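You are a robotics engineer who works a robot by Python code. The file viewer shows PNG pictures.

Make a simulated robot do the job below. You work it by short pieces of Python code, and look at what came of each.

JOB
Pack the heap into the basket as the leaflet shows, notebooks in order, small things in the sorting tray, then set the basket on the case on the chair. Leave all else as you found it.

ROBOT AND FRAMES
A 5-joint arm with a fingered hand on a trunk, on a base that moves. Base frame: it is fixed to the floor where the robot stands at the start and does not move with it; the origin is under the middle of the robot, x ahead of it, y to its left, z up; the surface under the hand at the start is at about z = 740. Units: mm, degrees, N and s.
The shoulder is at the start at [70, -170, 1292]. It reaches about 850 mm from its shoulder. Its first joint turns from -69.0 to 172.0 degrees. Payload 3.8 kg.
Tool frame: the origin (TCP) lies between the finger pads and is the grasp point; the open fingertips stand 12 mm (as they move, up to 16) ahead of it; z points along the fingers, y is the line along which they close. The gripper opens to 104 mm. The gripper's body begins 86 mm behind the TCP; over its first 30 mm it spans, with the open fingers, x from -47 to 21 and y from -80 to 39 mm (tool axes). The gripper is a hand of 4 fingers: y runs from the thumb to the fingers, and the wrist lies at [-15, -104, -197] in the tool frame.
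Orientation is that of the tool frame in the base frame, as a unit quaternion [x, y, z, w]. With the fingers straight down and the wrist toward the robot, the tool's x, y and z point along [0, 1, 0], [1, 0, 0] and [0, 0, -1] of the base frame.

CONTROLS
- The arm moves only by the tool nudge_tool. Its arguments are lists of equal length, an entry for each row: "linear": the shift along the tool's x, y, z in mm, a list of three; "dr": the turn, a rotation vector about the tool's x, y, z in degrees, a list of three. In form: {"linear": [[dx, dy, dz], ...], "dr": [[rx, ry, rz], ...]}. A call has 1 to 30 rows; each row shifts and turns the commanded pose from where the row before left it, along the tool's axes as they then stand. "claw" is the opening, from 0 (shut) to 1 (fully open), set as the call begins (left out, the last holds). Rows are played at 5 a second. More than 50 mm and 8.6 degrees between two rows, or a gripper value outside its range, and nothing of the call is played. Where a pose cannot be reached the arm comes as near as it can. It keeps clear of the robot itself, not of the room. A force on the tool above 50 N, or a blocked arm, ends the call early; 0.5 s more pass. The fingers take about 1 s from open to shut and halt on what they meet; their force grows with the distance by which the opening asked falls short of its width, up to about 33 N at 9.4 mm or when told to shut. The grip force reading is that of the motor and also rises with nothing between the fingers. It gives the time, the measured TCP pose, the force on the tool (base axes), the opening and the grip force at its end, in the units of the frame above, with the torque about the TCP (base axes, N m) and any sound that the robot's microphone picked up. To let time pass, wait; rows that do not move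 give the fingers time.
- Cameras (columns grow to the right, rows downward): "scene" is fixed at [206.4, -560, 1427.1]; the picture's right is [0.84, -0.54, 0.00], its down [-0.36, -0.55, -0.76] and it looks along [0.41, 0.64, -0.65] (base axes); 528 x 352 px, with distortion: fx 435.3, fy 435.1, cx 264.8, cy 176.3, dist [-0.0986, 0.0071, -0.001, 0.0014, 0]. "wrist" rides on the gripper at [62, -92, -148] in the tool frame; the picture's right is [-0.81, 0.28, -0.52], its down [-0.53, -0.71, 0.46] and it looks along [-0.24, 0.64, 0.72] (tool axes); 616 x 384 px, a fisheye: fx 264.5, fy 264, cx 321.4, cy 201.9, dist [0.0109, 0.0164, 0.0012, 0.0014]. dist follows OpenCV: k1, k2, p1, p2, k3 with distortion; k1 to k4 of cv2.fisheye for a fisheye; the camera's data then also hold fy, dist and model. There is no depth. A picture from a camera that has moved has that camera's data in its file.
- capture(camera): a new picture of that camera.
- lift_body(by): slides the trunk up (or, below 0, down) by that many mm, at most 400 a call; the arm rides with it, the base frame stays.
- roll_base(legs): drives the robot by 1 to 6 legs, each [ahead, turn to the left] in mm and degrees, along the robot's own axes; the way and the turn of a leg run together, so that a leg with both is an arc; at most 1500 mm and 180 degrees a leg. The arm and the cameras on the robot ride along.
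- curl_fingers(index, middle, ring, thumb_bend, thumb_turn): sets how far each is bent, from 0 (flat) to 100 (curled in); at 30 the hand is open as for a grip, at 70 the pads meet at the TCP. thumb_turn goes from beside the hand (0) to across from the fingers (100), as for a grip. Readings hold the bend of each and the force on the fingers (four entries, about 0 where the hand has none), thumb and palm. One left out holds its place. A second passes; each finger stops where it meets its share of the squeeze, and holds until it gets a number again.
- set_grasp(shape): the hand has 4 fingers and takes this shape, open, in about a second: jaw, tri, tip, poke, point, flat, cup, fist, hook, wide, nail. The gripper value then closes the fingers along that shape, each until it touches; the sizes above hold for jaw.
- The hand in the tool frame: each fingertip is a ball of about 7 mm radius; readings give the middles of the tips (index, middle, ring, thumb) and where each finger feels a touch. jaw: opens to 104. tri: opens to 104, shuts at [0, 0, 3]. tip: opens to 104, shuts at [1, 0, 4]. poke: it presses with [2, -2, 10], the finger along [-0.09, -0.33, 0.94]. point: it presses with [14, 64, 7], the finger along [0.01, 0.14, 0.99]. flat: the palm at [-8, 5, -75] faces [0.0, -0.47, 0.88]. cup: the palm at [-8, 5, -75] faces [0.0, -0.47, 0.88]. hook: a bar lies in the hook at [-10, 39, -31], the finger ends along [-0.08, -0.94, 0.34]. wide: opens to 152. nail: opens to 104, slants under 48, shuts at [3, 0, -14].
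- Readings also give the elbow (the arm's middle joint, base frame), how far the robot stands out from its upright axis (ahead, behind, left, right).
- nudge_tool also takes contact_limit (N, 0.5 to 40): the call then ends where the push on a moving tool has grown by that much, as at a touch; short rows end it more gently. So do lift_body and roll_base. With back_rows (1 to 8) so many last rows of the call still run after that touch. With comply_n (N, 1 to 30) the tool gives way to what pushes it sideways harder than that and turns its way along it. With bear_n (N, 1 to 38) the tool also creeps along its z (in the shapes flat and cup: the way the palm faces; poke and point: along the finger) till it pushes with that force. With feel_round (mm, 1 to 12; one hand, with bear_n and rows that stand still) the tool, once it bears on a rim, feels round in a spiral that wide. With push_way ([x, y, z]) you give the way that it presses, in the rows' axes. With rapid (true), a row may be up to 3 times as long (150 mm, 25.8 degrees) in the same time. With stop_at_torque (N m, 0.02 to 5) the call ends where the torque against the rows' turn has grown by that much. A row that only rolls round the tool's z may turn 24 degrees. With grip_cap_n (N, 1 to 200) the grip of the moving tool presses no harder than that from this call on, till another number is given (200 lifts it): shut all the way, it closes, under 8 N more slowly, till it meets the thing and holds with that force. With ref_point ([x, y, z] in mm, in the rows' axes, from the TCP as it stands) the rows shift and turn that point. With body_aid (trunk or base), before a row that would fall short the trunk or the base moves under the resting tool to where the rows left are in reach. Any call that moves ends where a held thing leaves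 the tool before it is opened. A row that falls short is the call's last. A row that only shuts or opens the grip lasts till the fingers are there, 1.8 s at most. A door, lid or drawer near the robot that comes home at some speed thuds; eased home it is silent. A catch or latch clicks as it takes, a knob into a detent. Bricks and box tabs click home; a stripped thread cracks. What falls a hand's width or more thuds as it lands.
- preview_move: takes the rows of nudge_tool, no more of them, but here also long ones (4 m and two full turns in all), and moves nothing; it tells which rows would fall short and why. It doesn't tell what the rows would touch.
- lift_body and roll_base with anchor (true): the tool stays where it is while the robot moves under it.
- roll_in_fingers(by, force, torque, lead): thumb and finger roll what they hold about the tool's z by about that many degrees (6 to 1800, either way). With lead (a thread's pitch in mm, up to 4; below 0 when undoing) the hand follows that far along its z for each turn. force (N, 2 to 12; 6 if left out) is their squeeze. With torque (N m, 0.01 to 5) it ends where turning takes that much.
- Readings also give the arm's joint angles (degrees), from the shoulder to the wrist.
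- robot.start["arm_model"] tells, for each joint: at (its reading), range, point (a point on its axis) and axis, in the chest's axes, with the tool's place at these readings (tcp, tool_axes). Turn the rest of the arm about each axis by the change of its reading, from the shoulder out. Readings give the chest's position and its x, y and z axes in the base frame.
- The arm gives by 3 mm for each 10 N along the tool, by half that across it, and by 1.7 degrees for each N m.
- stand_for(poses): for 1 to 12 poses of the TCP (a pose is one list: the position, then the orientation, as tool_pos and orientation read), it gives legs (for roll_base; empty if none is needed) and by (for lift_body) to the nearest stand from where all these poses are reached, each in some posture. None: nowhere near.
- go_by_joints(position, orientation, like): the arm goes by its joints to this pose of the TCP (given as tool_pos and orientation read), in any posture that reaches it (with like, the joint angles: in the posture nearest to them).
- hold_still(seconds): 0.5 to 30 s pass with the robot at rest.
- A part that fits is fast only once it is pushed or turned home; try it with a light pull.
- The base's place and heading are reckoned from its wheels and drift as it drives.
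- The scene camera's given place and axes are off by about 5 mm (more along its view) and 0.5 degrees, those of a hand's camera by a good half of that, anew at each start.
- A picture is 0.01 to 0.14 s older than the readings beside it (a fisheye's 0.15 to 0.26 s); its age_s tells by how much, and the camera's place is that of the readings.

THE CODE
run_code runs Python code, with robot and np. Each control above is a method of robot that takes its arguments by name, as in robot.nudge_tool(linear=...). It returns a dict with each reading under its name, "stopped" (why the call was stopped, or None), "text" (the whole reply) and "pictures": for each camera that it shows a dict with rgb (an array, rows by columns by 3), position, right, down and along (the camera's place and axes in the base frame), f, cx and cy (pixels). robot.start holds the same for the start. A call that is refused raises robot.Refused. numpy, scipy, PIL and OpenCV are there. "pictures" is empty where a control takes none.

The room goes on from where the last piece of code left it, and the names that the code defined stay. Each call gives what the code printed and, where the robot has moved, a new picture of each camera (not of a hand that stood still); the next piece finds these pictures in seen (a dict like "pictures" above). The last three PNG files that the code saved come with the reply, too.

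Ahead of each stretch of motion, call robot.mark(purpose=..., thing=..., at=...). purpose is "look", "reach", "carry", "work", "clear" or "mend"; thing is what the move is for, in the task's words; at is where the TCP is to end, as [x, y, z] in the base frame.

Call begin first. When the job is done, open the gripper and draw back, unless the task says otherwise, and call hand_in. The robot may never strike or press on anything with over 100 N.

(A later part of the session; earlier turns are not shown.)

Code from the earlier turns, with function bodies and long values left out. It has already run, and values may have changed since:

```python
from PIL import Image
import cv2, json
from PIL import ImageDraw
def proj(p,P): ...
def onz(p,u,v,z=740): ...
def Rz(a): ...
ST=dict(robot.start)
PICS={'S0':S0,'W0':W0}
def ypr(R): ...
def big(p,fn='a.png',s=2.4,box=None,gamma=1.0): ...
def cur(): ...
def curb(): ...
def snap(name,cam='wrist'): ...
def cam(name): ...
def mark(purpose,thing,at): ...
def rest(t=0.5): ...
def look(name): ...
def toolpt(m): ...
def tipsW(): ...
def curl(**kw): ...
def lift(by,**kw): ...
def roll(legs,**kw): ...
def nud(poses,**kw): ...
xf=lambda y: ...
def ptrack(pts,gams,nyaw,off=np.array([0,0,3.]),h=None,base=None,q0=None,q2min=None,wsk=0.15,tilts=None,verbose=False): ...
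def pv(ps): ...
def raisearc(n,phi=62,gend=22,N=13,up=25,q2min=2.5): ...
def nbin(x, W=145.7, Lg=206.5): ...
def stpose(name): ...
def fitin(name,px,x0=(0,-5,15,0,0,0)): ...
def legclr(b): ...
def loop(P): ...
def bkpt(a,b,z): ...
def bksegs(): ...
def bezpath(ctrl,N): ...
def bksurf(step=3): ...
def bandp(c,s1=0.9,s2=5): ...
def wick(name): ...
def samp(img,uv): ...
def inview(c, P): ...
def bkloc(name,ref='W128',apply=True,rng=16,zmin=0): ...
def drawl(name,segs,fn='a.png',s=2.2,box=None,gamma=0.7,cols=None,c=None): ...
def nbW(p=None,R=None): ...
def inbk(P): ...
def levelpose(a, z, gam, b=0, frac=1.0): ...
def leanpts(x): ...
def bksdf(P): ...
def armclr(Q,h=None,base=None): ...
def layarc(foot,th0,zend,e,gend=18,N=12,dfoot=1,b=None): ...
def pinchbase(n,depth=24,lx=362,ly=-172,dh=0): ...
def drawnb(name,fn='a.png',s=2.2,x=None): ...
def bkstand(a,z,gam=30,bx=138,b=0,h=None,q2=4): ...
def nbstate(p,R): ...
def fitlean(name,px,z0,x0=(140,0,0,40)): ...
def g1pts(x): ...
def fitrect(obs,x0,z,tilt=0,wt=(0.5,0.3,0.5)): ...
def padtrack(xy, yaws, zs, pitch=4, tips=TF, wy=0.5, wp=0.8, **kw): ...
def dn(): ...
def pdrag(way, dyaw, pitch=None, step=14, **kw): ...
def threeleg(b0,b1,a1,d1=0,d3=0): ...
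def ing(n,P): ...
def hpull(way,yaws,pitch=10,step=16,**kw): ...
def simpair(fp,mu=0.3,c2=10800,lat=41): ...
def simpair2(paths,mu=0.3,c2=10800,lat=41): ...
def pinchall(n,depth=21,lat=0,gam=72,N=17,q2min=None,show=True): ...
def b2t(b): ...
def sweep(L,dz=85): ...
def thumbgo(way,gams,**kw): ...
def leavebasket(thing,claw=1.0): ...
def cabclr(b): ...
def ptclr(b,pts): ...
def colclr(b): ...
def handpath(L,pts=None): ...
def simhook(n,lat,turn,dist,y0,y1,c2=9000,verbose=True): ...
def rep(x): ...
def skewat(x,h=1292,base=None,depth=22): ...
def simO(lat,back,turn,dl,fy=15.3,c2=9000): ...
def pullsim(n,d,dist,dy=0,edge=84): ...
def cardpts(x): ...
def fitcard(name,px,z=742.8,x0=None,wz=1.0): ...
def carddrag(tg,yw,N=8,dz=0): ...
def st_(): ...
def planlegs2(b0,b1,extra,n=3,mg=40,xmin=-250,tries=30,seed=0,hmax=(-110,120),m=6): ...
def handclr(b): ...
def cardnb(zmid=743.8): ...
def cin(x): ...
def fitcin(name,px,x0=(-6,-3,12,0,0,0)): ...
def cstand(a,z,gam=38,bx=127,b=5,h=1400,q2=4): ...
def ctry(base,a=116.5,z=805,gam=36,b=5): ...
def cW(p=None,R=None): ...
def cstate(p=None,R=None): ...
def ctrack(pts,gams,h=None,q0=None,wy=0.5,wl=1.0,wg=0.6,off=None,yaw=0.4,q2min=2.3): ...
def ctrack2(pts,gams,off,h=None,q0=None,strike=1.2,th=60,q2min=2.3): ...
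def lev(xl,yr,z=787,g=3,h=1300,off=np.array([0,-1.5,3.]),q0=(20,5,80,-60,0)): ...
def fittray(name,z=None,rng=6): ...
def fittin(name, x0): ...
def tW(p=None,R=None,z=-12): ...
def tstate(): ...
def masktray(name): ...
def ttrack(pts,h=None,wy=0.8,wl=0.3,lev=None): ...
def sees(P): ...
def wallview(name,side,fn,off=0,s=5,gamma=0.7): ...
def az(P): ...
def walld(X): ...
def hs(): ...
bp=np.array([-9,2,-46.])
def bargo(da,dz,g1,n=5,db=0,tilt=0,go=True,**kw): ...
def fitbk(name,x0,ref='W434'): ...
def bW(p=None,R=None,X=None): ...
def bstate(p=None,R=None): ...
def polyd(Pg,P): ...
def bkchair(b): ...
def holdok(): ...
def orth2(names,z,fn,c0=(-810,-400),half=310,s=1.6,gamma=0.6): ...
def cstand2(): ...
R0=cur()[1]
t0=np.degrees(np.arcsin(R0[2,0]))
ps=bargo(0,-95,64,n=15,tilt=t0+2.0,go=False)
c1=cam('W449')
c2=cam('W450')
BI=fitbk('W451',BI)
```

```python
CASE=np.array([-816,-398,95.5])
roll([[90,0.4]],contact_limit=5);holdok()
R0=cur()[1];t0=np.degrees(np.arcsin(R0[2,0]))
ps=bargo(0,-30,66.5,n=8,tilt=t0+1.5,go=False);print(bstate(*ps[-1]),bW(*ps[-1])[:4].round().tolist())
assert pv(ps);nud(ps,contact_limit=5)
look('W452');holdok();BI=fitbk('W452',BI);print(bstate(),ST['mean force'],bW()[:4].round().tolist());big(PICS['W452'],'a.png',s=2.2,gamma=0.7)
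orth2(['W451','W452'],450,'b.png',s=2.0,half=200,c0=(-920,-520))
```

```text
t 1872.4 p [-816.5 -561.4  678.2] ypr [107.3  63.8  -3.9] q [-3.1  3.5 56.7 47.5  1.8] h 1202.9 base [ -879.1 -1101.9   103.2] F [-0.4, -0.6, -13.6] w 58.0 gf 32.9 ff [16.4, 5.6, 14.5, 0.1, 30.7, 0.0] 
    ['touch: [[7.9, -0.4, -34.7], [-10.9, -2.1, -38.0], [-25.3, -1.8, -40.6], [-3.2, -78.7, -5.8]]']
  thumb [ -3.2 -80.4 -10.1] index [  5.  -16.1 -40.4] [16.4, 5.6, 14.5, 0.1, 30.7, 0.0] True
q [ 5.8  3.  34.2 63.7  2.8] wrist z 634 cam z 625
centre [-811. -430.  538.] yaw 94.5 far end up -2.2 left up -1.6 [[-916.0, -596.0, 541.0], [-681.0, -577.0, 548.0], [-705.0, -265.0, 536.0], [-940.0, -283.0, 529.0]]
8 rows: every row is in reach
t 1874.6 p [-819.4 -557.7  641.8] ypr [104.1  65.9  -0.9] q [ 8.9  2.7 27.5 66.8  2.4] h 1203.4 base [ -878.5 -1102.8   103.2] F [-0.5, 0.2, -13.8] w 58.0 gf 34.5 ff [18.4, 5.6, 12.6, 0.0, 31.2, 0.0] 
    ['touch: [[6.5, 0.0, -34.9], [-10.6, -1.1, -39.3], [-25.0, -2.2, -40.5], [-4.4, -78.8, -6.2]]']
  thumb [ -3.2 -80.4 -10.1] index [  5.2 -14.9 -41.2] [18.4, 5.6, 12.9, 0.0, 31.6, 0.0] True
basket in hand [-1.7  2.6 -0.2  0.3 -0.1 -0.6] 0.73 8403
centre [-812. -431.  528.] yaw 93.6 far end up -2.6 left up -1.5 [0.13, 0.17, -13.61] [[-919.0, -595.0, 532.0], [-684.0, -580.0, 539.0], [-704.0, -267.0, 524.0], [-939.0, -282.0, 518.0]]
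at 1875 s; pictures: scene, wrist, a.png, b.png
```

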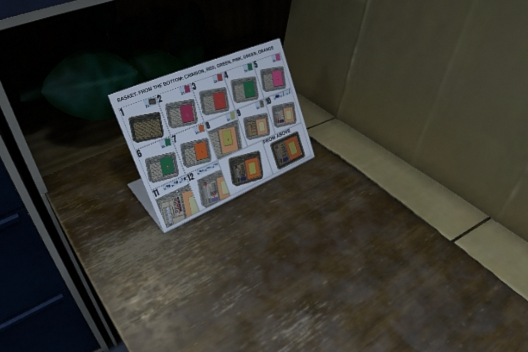

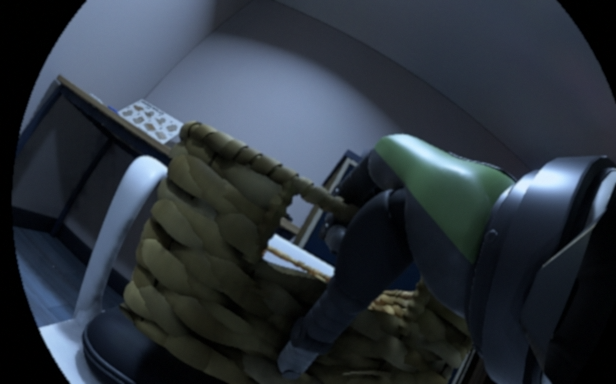

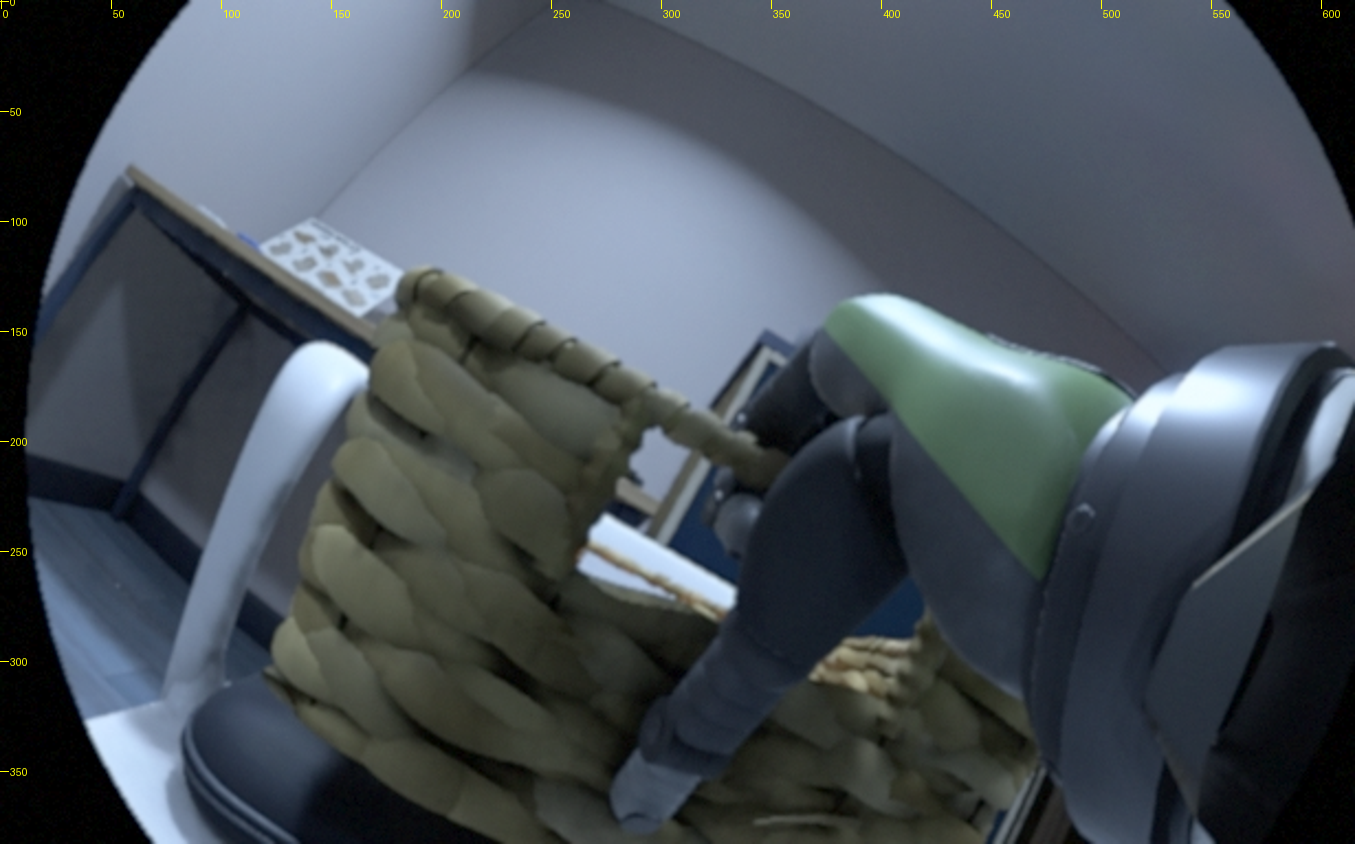

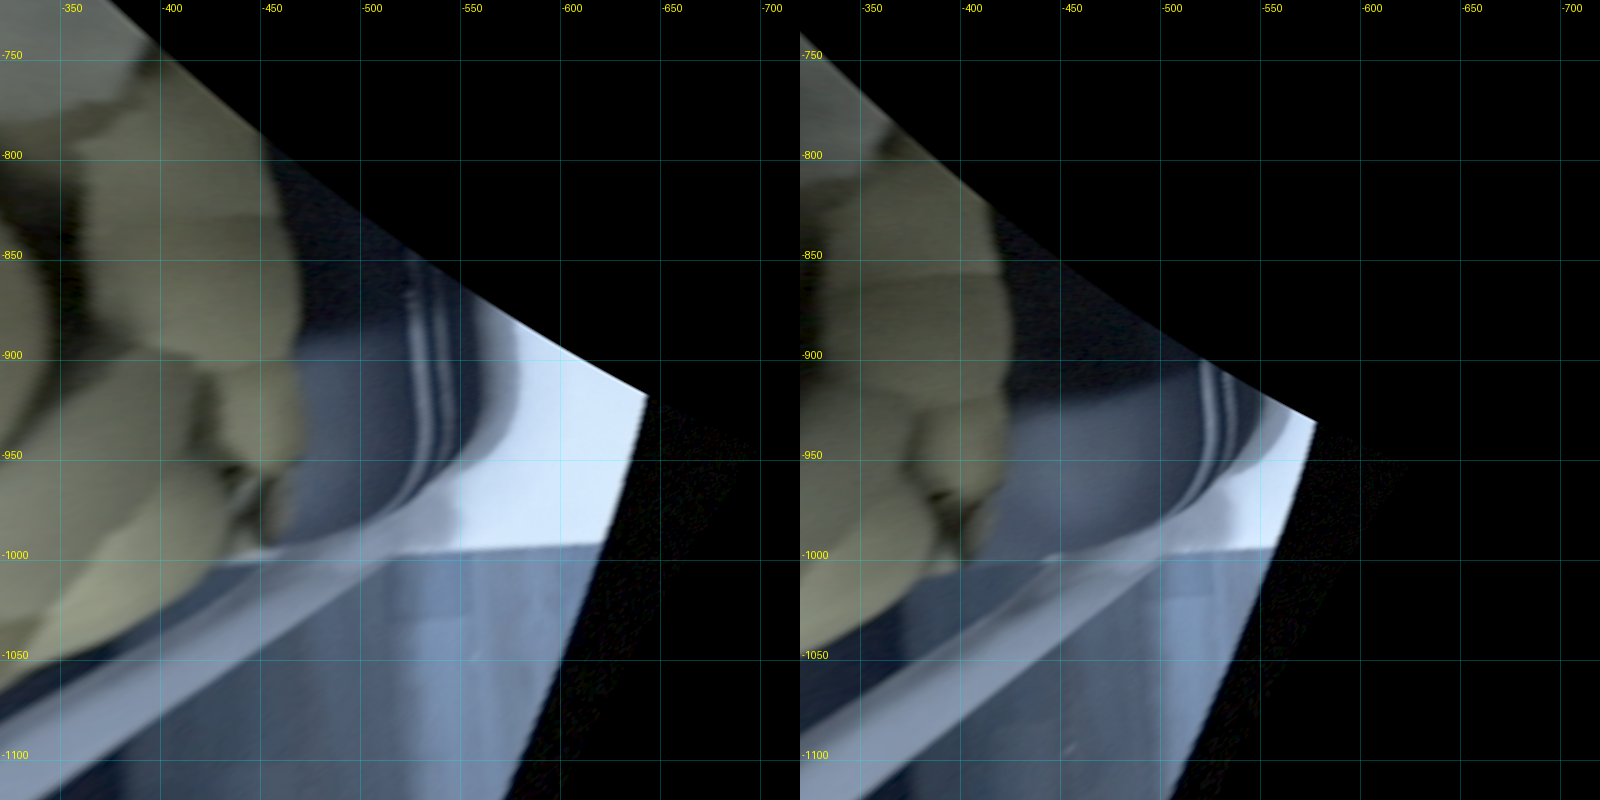

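```python
r=lift(-80,contact_limit=3.5);look('W453');hs();BI=fitbk('W453',BI);print(bstate(),ST['mean force'],bW()[:4].round().tolist(),'bar z',toolpt(bp)[2].round(1),ypr(cur()[1]));big(PICS['W453'],'a.png',s=2.2,gamma=0.6)
```

```text
t 1880.1 p [-821.2 -559.6  573.6] ypr [104.3  68.1  -1. ] q [ 9.7  2.7 25.9 69.6  2.3] h 1127.0 base [ -877.9 -1105.6   103.2] F [0.4, -4.6, 1.6] w 57.8 gf 20.8 ff [12.3, 0.2, 5.0, 0.0, 22.7, 0.1] STOP the force on the tool changed by as much as was asked; the commanded pose is now the measured one
    ['touch: [[7.6, 0.3, -36.3], -, [-24.1, -2.2, -43.2], [-2.6, -78.5, -4.4]]']
ff [9.4, 0.3, 3.8, 0.0, 22.1, 0.0] F [0.18, -7.56, 3.2] M [-1.93, 0.17, -0.06] bend [92.0, 94.0, 95.0, 0.0, 100.0]
 tips [[5.0, -16.0, -43.2], [-8.4, -12.5, -46.4], [-21.2, -19.1, -52.8], [-1.9, -80.7, -8.5]]
 touch ['touch: [[7.1, 0.7, -37.0], -, [-24.1, -1.3, -43.4], [-2.9, -77.2, -4.6]]']
 bk [[-1637.0, 276.5, 572.0], [-1623.6, 277.7, 576.6], [-1609.3, 272.3, 572.9], [-1631.4, 287.0, 499.3]]
basket in hand [-1.4 -1.7  1.8  1.4 -1.6 -2.5] 0.73 8403
centre [-807. -425.  471.] yaw 91.1 far end up 1.9 left up 0.0 [0.18, -7.56, 3.2] [[-922.0, -584.0, 466.0], [-686.0, -579.0, 466.0], [-692.0, -266.0, 477.0], [-928.0, -270.0, 477.0]] bar z 590.0 [105.   68.8  -2. ]
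at 1881 s; pictures: scene, wrist, a.png
```

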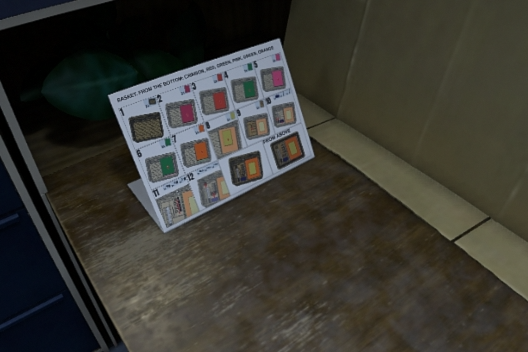

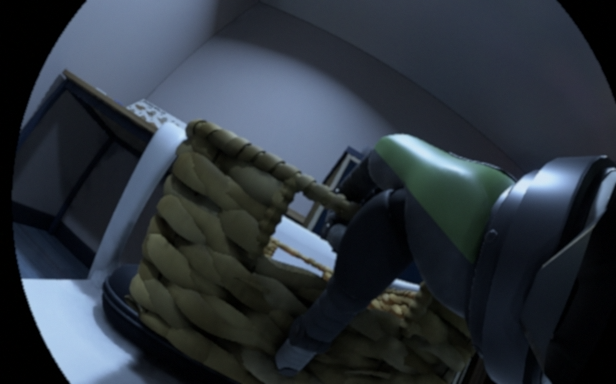

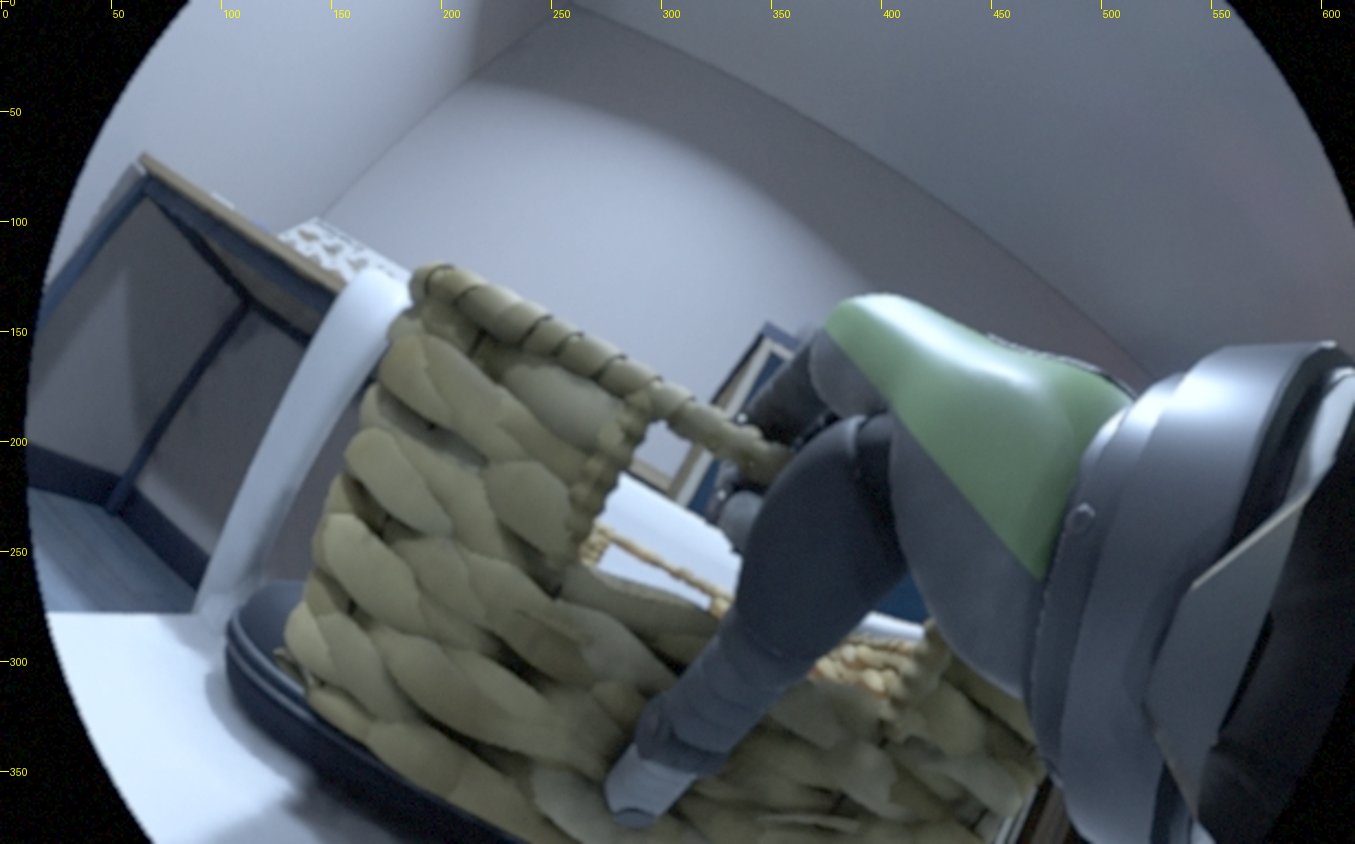

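```python
bargo(-4,6,58,n=7,tilt=0);look('W454');hs();BI=fitbk('W454',BI);print(bstate(),ST['mean force'],bW()[:4].round().tolist(),'bar z',toolpt(bp)[2].round(1),ypr(cur()[1]));big(PICS['W454'],'a.png',s=2.2,gamma=0.6)
```

```text
q [-2.3  3.1 53.4 43.6  3.1] wrist z 586 cam z 570
7 rows: every row is in reach
t 1882.6 p [-819.2 -569.3  577.4] ypr [104.3  60.4  -0.6] q [-2.3  3.1 53.1 46.6  2.7] h 1126.6 base [ -878.3 -1105.    103.2] F [0.5, 0.6, -6.9] w 56.7 gf 7.9 ff [5.6, 4.0, 2.1, 0.0, 5.1, 0.1] 
    ['touch: [[6.8, -0.5, -38.3], [-10.0, -5.7, -46.3], [-23.6, -5.4, -44.0], [-8.4, -73.1, -4.0]]']
ff [7.4, 4.2, 1.6, 0.0, 5.5, 0.0] F [-0.02, 1.8, -6.91] M [-0.17, 0.37, -0.07] bend [94.0, 94.0, 95.0, 0.0, 100.0]
 tips [[6.0, -16.6, -47.2], [-9.1, -12.0, -47.7], [-20.9, -19.7, -55.3], [-7.3, -77.6, -7.5]]
 touch ['touch: [[7.9, -1.5, -38.3], [-9.1, -5.7, -47.7], [-23.4, -5.2, -43.7], [-8.3, -73.2, -2.8]]']
 bk [[-1636.7, 263.5, 586.5], [-1622.4, 268.7, 590.8], [-1608.6, 261.2, 587.9], [-1624.4, 270.7, 513.9]]
basket in hand [ 4.8 -1.5 -2.7  1.4 -6.  -0.4] 0.75 8403
centre [-805. -438.  473.] yaw 91.2 far end up -0.5 left up 0.0 [-0.02, 1.8, -6.91] [[-919.0, -597.0, 475.0], [-683.0, -592.0, 474.0], [-690.0, -278.0, 471.0], [-926.0, -283.0, 472.0]] bar z 602.1 [104.3  60.3  -0.6]
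at 1883 s; pictures: scene, wrist, a.png
```

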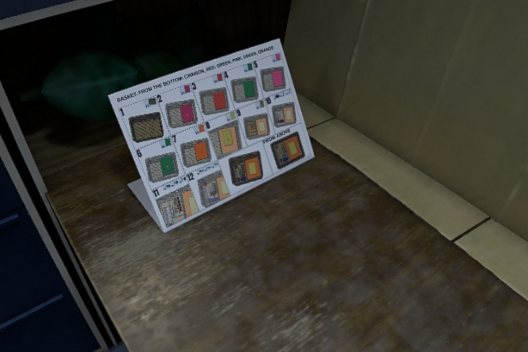

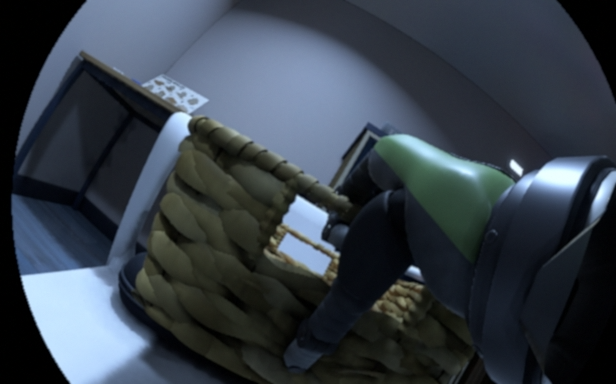

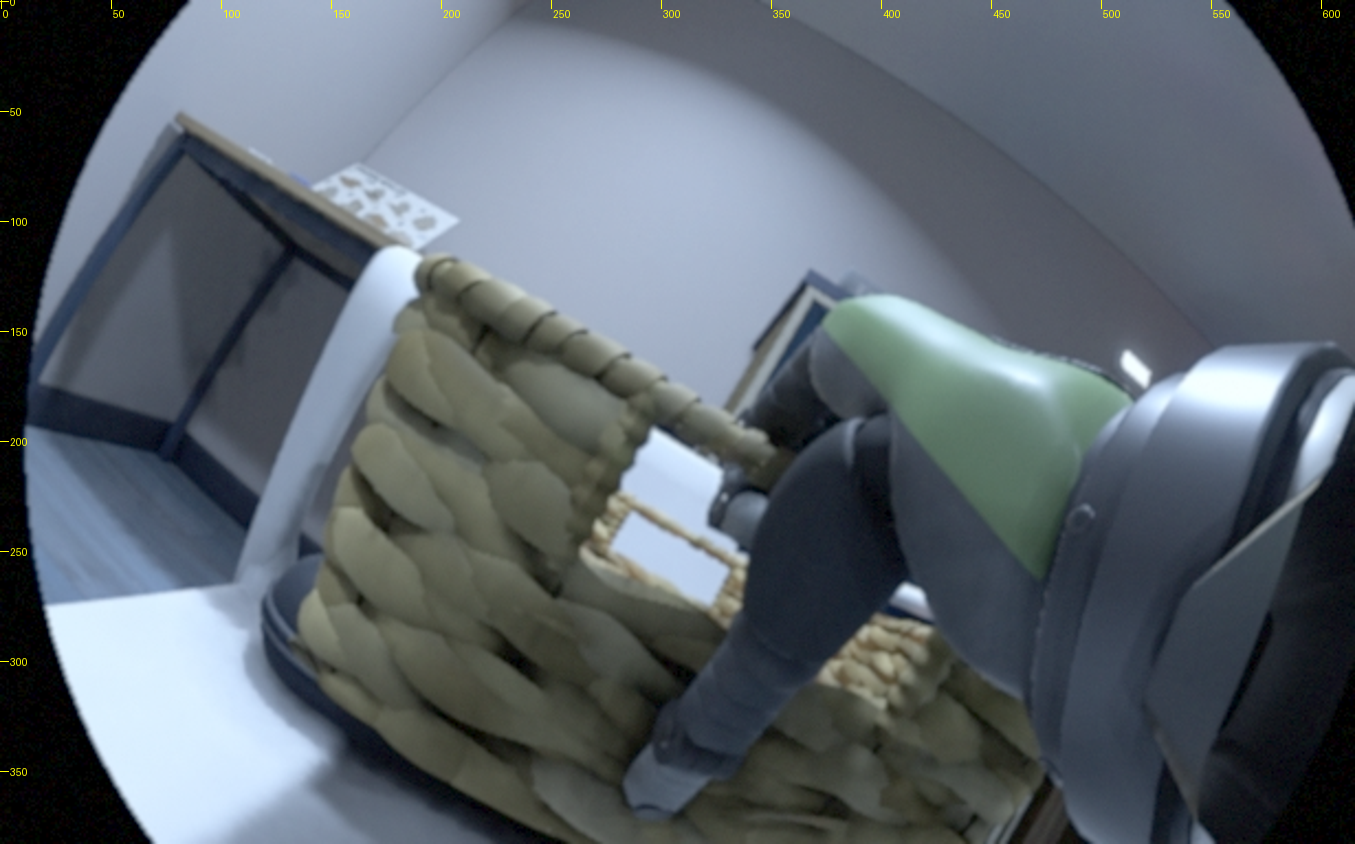

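```python
bargo(0,-4,58,n=3,tilt=0);rest();print(ST['mean force'],ST['finger forces'],toolpt(bp)[2].round(1))
if ST['mean force'][2]>-3.0:
    p,R=cur();BKW=(p+R@BI[0],R@BI[1])
    mark('clear','basket',cur()[0]+[20,-90,60])
    curl(index=34,middle=34,ring=34,thumb_bend=0);rest(1.3);snap('W455');hs();big(PICS['W455'],'a.png',s=2.2,gamma=0.6)
```

```text
q [-3.   3.1 54.5 43.4  3.1] wrist z 588 cam z 572
3 rows: every row is in reach
t 1884.1 p [-817.2 -567.5  571.2] ypr [103.9  58.2  -0.2] q [-2.9  3.1 54.3 43.7  3. ] h 1126.6 base [ -878.4 -1104.8   103.2] F [0.7, 2.6, -5.8] w 59.5 gf 6.8 ff [7.7, 3.0, 0.1, 0.0, 3.3, 0.1] 
    ['touch: [[7.9, -3.3, -41.7], [-10.4, -6.5, -47.3], -, [-12.4, -72.3, -3.7]]']
[0.29, 2.3, -6.41] [7.0, 2.8, 0.0, 0.0, 4.5, 0.0] 597.0
at 1885 s; pictures: scene, wrist
```

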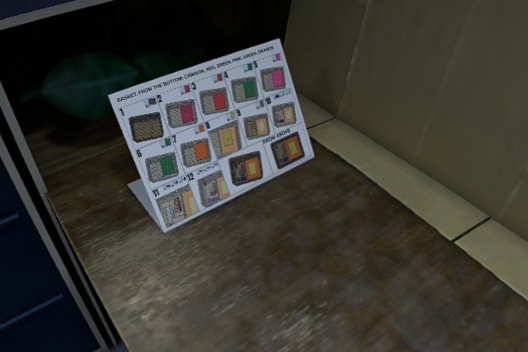

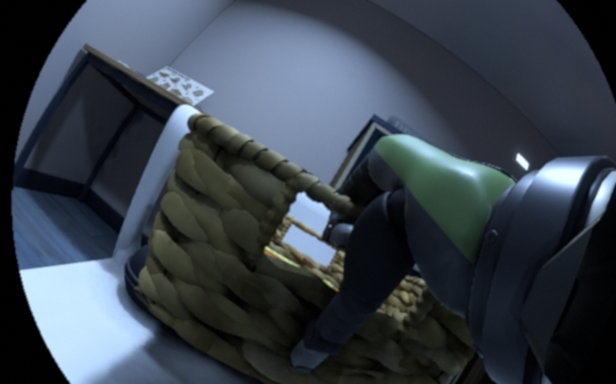

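```python
mark('carry','basket',cur()[0]-[0,0,5])
bargo(1,-5,58,n=3,tilt=0);look('W455');hs();BI=fitbk('W455',BI);print(bstate(),'bar z',toolpt(bp)[2].round(1))
```

```text
q [-1.8  3.  51.8 45.2  3. ] wrist z 582 cam z 566
3 rows: every row is in reach
t 1885.7 p [-819.8 -569.1  568.7] ypr [103.3  57.9   0.2] q [-2.3  3.  52.8 44.4  3.2] h 1127.1 base [ -878.9 -1104.7   103.2] F [-1.5, -1.2, -2.2] w 59.8 gf 4.7 ff [4.2, 0.1, 0.0, 0.0, 5.1, 0.0] 
    ['touch: [[8.4, -1.5, -42.2], -, -, [-16.1, -70.9, -4.9]]']
ff [4.5, 0.0, 0.0, 0.0, 4.5, 0.1] F [-1.38, 0.08, -2.41] M [-0.27, 0.24, -0.11] bend [97.0, 93.0, 96.0, 0.0, 100.0]
 tips [[7.0, -17.2, -51.5], [-9.0, -12.5, -45.9], [-20.9, -19.5, -56.0], [-16.0, -76.6, -9.2]]
 touch ['touch: [[8.5, -2.5, -42.5], -, -, [-16.8, -71.8, -4.1]]']
 bk [[-1636.7, 258.9, 581.7], [-1622.7, 269.5, 582.7], [-1608.3, 260.1, 582.1], [-1615.2, 267.8, 508.9]]
basket in hand [-0.7  0.3  1.   0.3 -4.1  0.5] 0.75 8403
centre [-806. -439.  471.] yaw 91.5 far end up 1.0 left up 0.1 bar z 595.0
at 1886 s; pictures: scene, wrist
```

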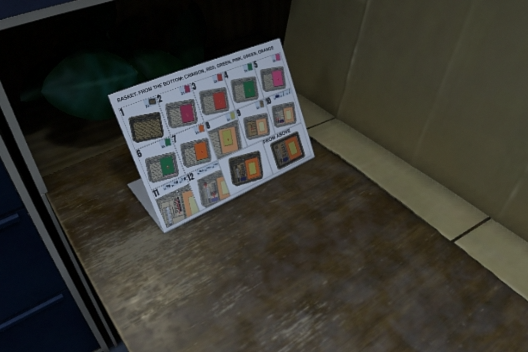

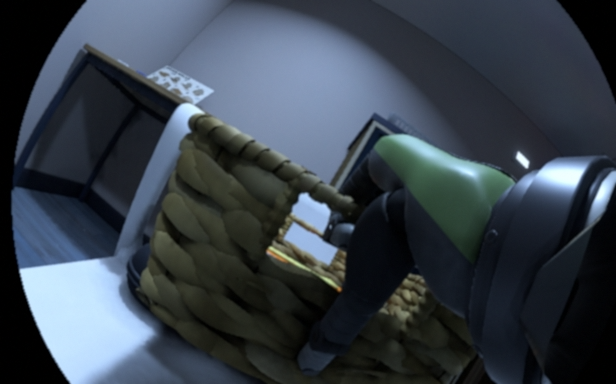

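```python
p,R=cur();BKW=(p+R@BI[0],R@BI[1])
mark('clear','basket',cur()[0]+[20,-90,60])
curl(index=34,middle=34,ring=34,thumb_bend=0);rest(1.4);snap('W456');hs();big(PICS['W456'],'a.png',s=2.2,gamma=0.6)
BI=fitbk('W456',BI);print(bstate());p,R=cur();BKW=(p+R@BI[0],R@BI[1]);print([(BKW[1].T@(t-BKW[0])).round().tolist() for t in tipsW()])
```

```text
t 1887.4 p [-818.1 -570.4  564.4] ypr [102.   54.6   2. ] q [-3.8  3.2 57.  38.6  4.3] h 1127.0 base [ -878.8 -1104.9   103.2] F [0.7, -3.2, -2.3] w 63.9 gf 1.6 ff [0.0, 0.0, 0.0, 0.0, 3.3, 0.1] 
    ['mean force: [-0.61, -0.93, -0.89]', 'touch: [-, -, -, [-29.6, -66.6, -5.8]]']
   tips [[4.9, 0.4, -17.6], [-9.9, 12.8, -10.3], [-25.9, -0.2, -18.4], [-28.5, -70.0, -11.3]] bend [78.0, 72.0, 77.0, 0.0, 100.0]
ff [0.1, 0.0, 0.0, 0.1, 0.1, 0.1] F [0.13, -0.93, -0.49] M [0.01, -0.04, 0.0] bend [57.0, 34.0, 36.0, 0.0, 100.0]
 tips [[3.0, 26.1, 2.8], [-10.7, 54.5, 3.7], [-27.7, 51.7, 0.2], [-20.6, -73.4, -10.7]]
 touch []
 bk [[-1648.2, 327.3, 583.7], [-1638.4, 347.0, 606.2], [-1620.8, 346.4, 605.7], [-1611.1, 265.7, 509.8]]
basket in hand [ 2.6  0.9  1.4 -0.1 -2.9 -0.1] 0.75 8403
centre [-807. -439.  470.] yaw 91.4 far end up 1.0 left up 0.1
[[-113.0, 23.0, 116.0], [-93.0, 13.0, 138.0], [-93.0, -4.0, 138.0], [-176.0, -13.0, 43.0]]
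at 1889 s; pictures: scene, wrist, a.png
```

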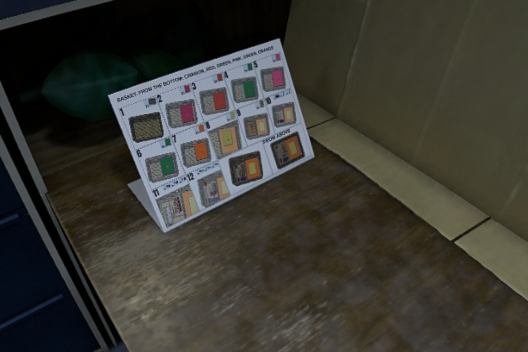

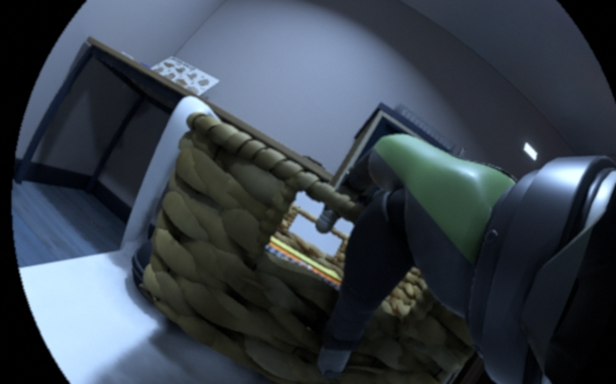

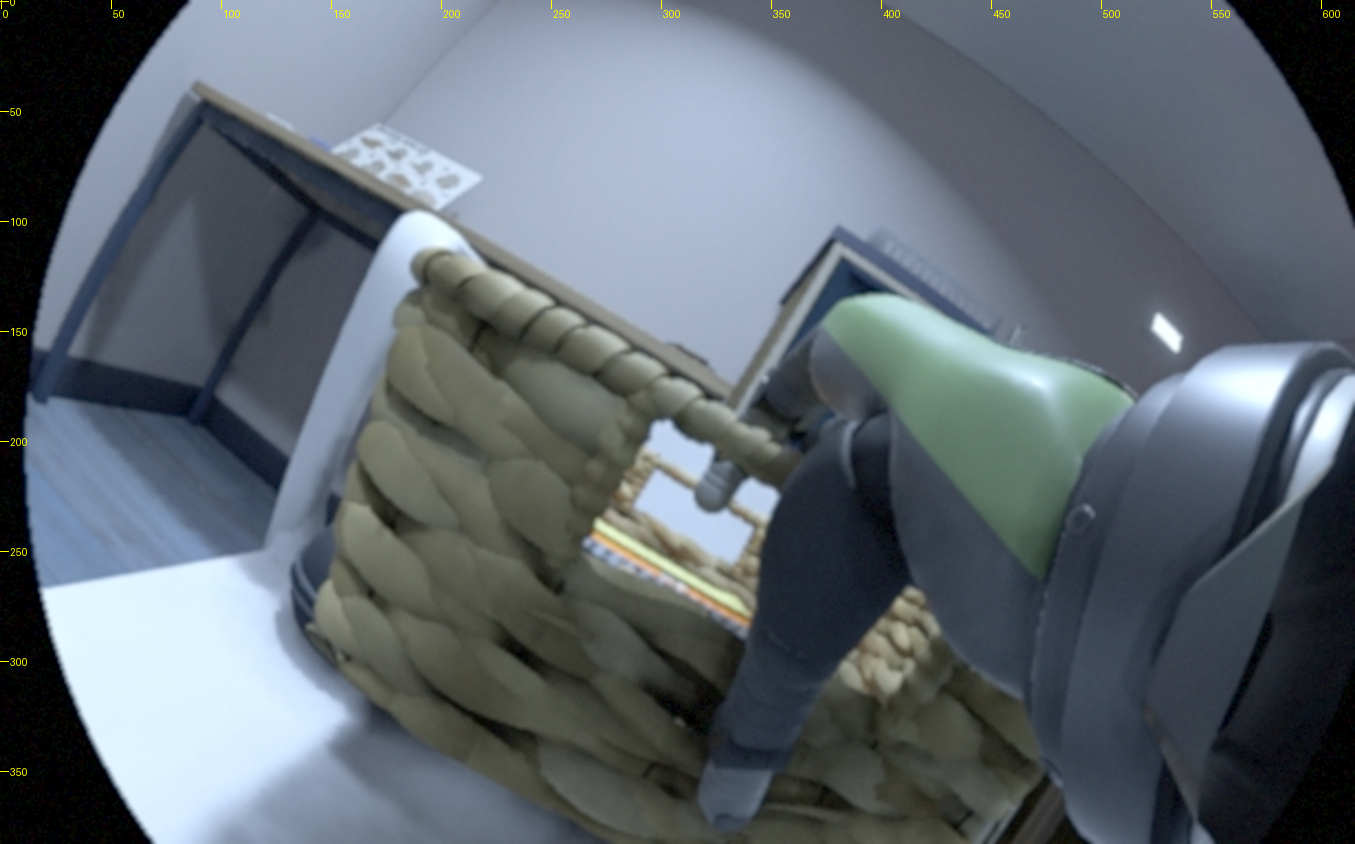

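```python
def kb(a,b,z): return BKW[0]+BKW[1]@np.array([a,b,z],float)
def ik_(P): return (np.array(P)-BKW[0])@BKW[1]
tt=np.array(ST['fingertips'][3]);X0=ik_(toolpt(tt));yw=curb()[2];R0=cur()[1];fw=Rz(yw)@[1.,0,0];g0=np.degrees(np.arctan2(R0[:,2]@fw,-R0[2,2]))
pts,s=bezpath([kb(*X0),kb(-235,-20,70),kb(-235,-22,190),kb(-170,-18,235)],12)
ps,Q=ptrack(pts,g0+(8-g0)*s**1.3,yw,off=tt,wsk=0.05)
for (p,R),q in zip(ps,Q): print(q.round(0),[ik_(p+R@np.array(m)).round().astype(int).tolist() for m in (tt,[0,-60,2],[3,26,3],[-11,55,4])])
assert pv(ps);mark('clear','basket',ps[-1][0]);nud(ps[:5]);nud(ps[5:],claw=1.0);look('W457')
big(PICS['W457'],'a.png',s=2.2,gamma=0.7);print(ST['finger forces'],ST['mean force'])
```

```text
[-6.  3. 61. 36.  3.] [[-183, -14, 47], [-170, 10, 50], [-119, 24, 119], [-99, 14, 141]]
[-10.   3.  69.  30.   3.] [[-196, -16, 58], [-183, 8, 61], [-130, 23, 127], [-108, 13, 149]]
[-14.   3.  79.  21.   3.] [[-208, -17, 76], [-195, 7, 78], [-138, 22, 140], [-115, 13, 161]]
[-16.   4.  87.  11.   3.] [[-216, -18, 96], [-202, 6, 96], [-141, 22, 155], [-117, 13, 174]]
[-17.   4.  95.  -0.   4.] [[-219, -19, 117], [-205, 5, 116], [-140, 22, 170], [-115, 13, 188]]
[-17.   4. 102. -12.   4.] [[-219, -20, 139], [-206, 4, 136], [-137, 22, 184], [-110, 13, 200]]
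[-16.   5. 107. -24.   5.] [[-216, -20, 160], [-203, 4, 156], [-130, 21, 198], [-102, 13, 212]]
[-12.   5. 111. -36.   5.] [[-210, -20, 181], [-197, 3, 175], [-120, 21, 210], [-91, 12, 221]]
[ -8.   5. 113. -47.   6.] [[-201, -20, 200], [-188, 3, 193], [-108, 20, 220], [-79, 10, 229]]
[ -2.   5. 113. -58.   7.] [[-189, -19, 218], [-176, 4, 209], [-93, 18, 228], [-63, 8, 234]]
[  3.   5. 111. -66.   7.] [[-177, -18, 230], [-164, 4, 219], [-80, 17, 232], [-50, 6, 236]]
[  6.   5. 109. -70.   7.] [[-170, -18, 235], [-157, 4, 224], [-73, 16, 234], [-42, 5, 236]]
12 rows: every row is in reach
t 1891.1 p [-816.6 -600.9  619.2] ypr [103.6  40.3  -0.3] q [-16.6   3.6  92.5   1.5   3.4] h 1133.4 base [ -878.5 -1105.5   103.2] F [-0.6, 0.5, -0.5] w 115.5 gf 0.1 ff [0.0, 0.0, 0.0, 0.0, 0.0, 0.1] 
t 1893.6 p [-811.7 -541.   701. ] ypr [97.4  8.1  0. ] q [  4.9   5.3 107.9 -67.9   7.5] h 1133.4 base [ -878.5 -1105.5   103.2] F [0.0, 0.3, -0.3] w 101.6 gf 0.0 ff [0.1, 0.1, 0.0, 0.0, 0.0, 0.0] 
[0.0, 0.0, 0.0, 0.0, 0.1, 0.1] [0.17, -0.07, -0.18]
at 1894 s; pictures: scene, wrist, a.png
```

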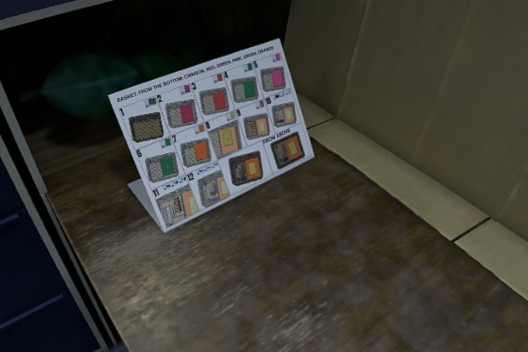

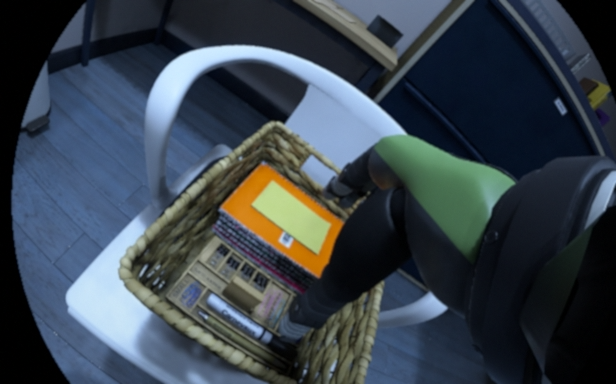

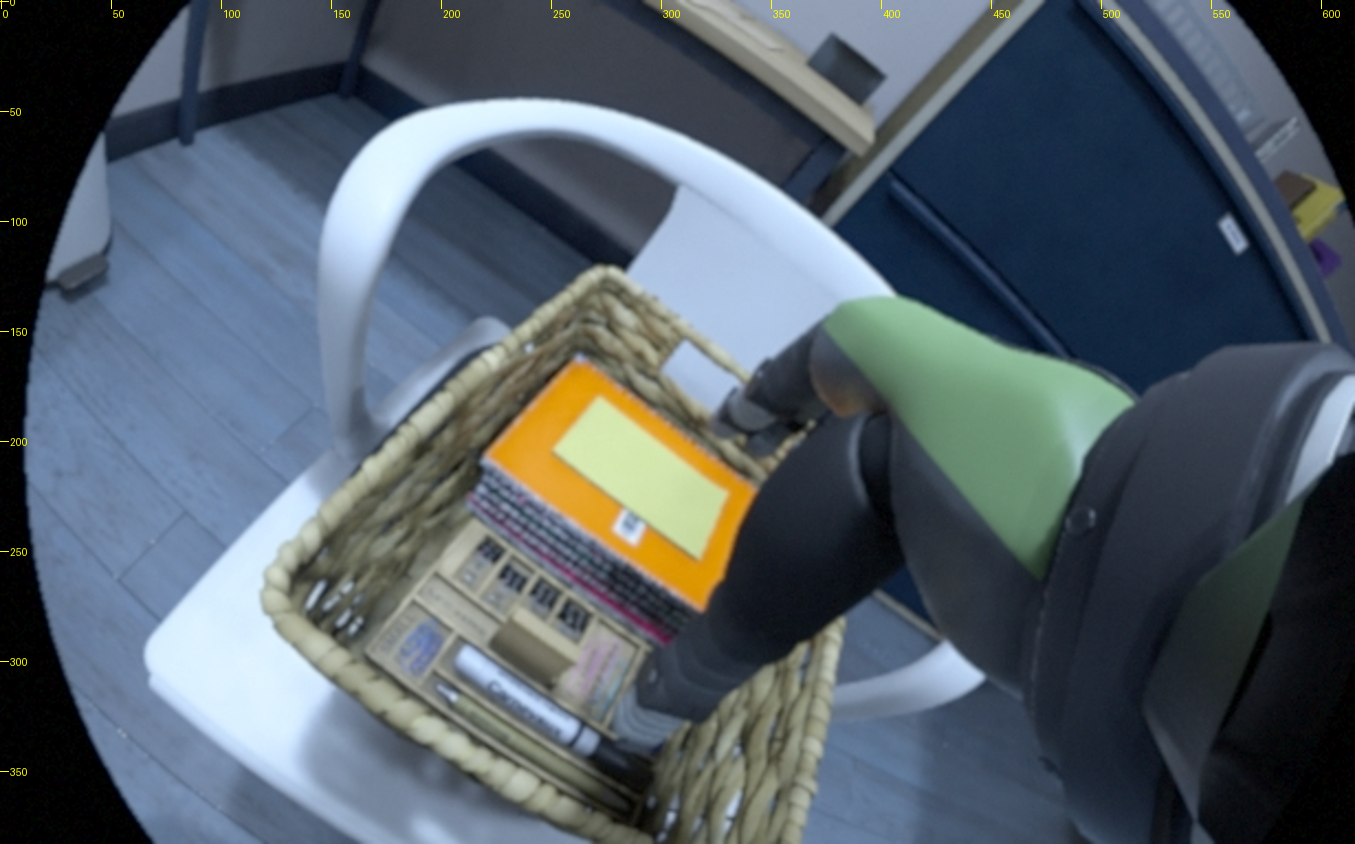

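```python
def bview(name,z,fn,s=3.2,gamma=0.7,ar=(-200,230),br=(-200,200)):
    c=cam(name);a=np.arange(ar[1],ar[0],-1/s);b=np.arange(br[1],br[0],-1/s);B,A=np.meshgrid(b,a);P=np.stack([A,B,np.full_like(A,z)],-1)@BKW[1].T+BKW[0]
    uv=proj(c,P).astype(np.float32);o=cv2.remap(c['rgb'],uv[...,0],uv[...,1],cv2.INTER_CUBIC);im=Image.fromarray((255*(o/255.)**gamma).astype(np.uint8));d=ImageDraw.Draw(im,'RGBA')
    for v in range(-200,231,50):
        d.line([((br[1]-v)*s,0),((br[1]-v)*s,im.height)],fill=(0,255,255,60));d.text(((br[1]-v)*s+2,2),str(v),fill='yellow');d.line([(0,(ar[1]-v)*s),(im.width,(ar[1]-v)*s)],fill=(0,255,255,60));d.text((2,(ar[1]-v)*s),str(v),fill='yellow')
    im.save(fn)
bview('W457',64,'a.png',s=2.5);bview('W457',25,'b.png',s=5,ar=(-160,10),br=(-125,125),gamma=0.8);bview('W457',0,'c.png',s=2,ar=(-280,250),br=(-260,280))
```

```text
at 1894 s; pictures: a.png, b.png, c.png
```

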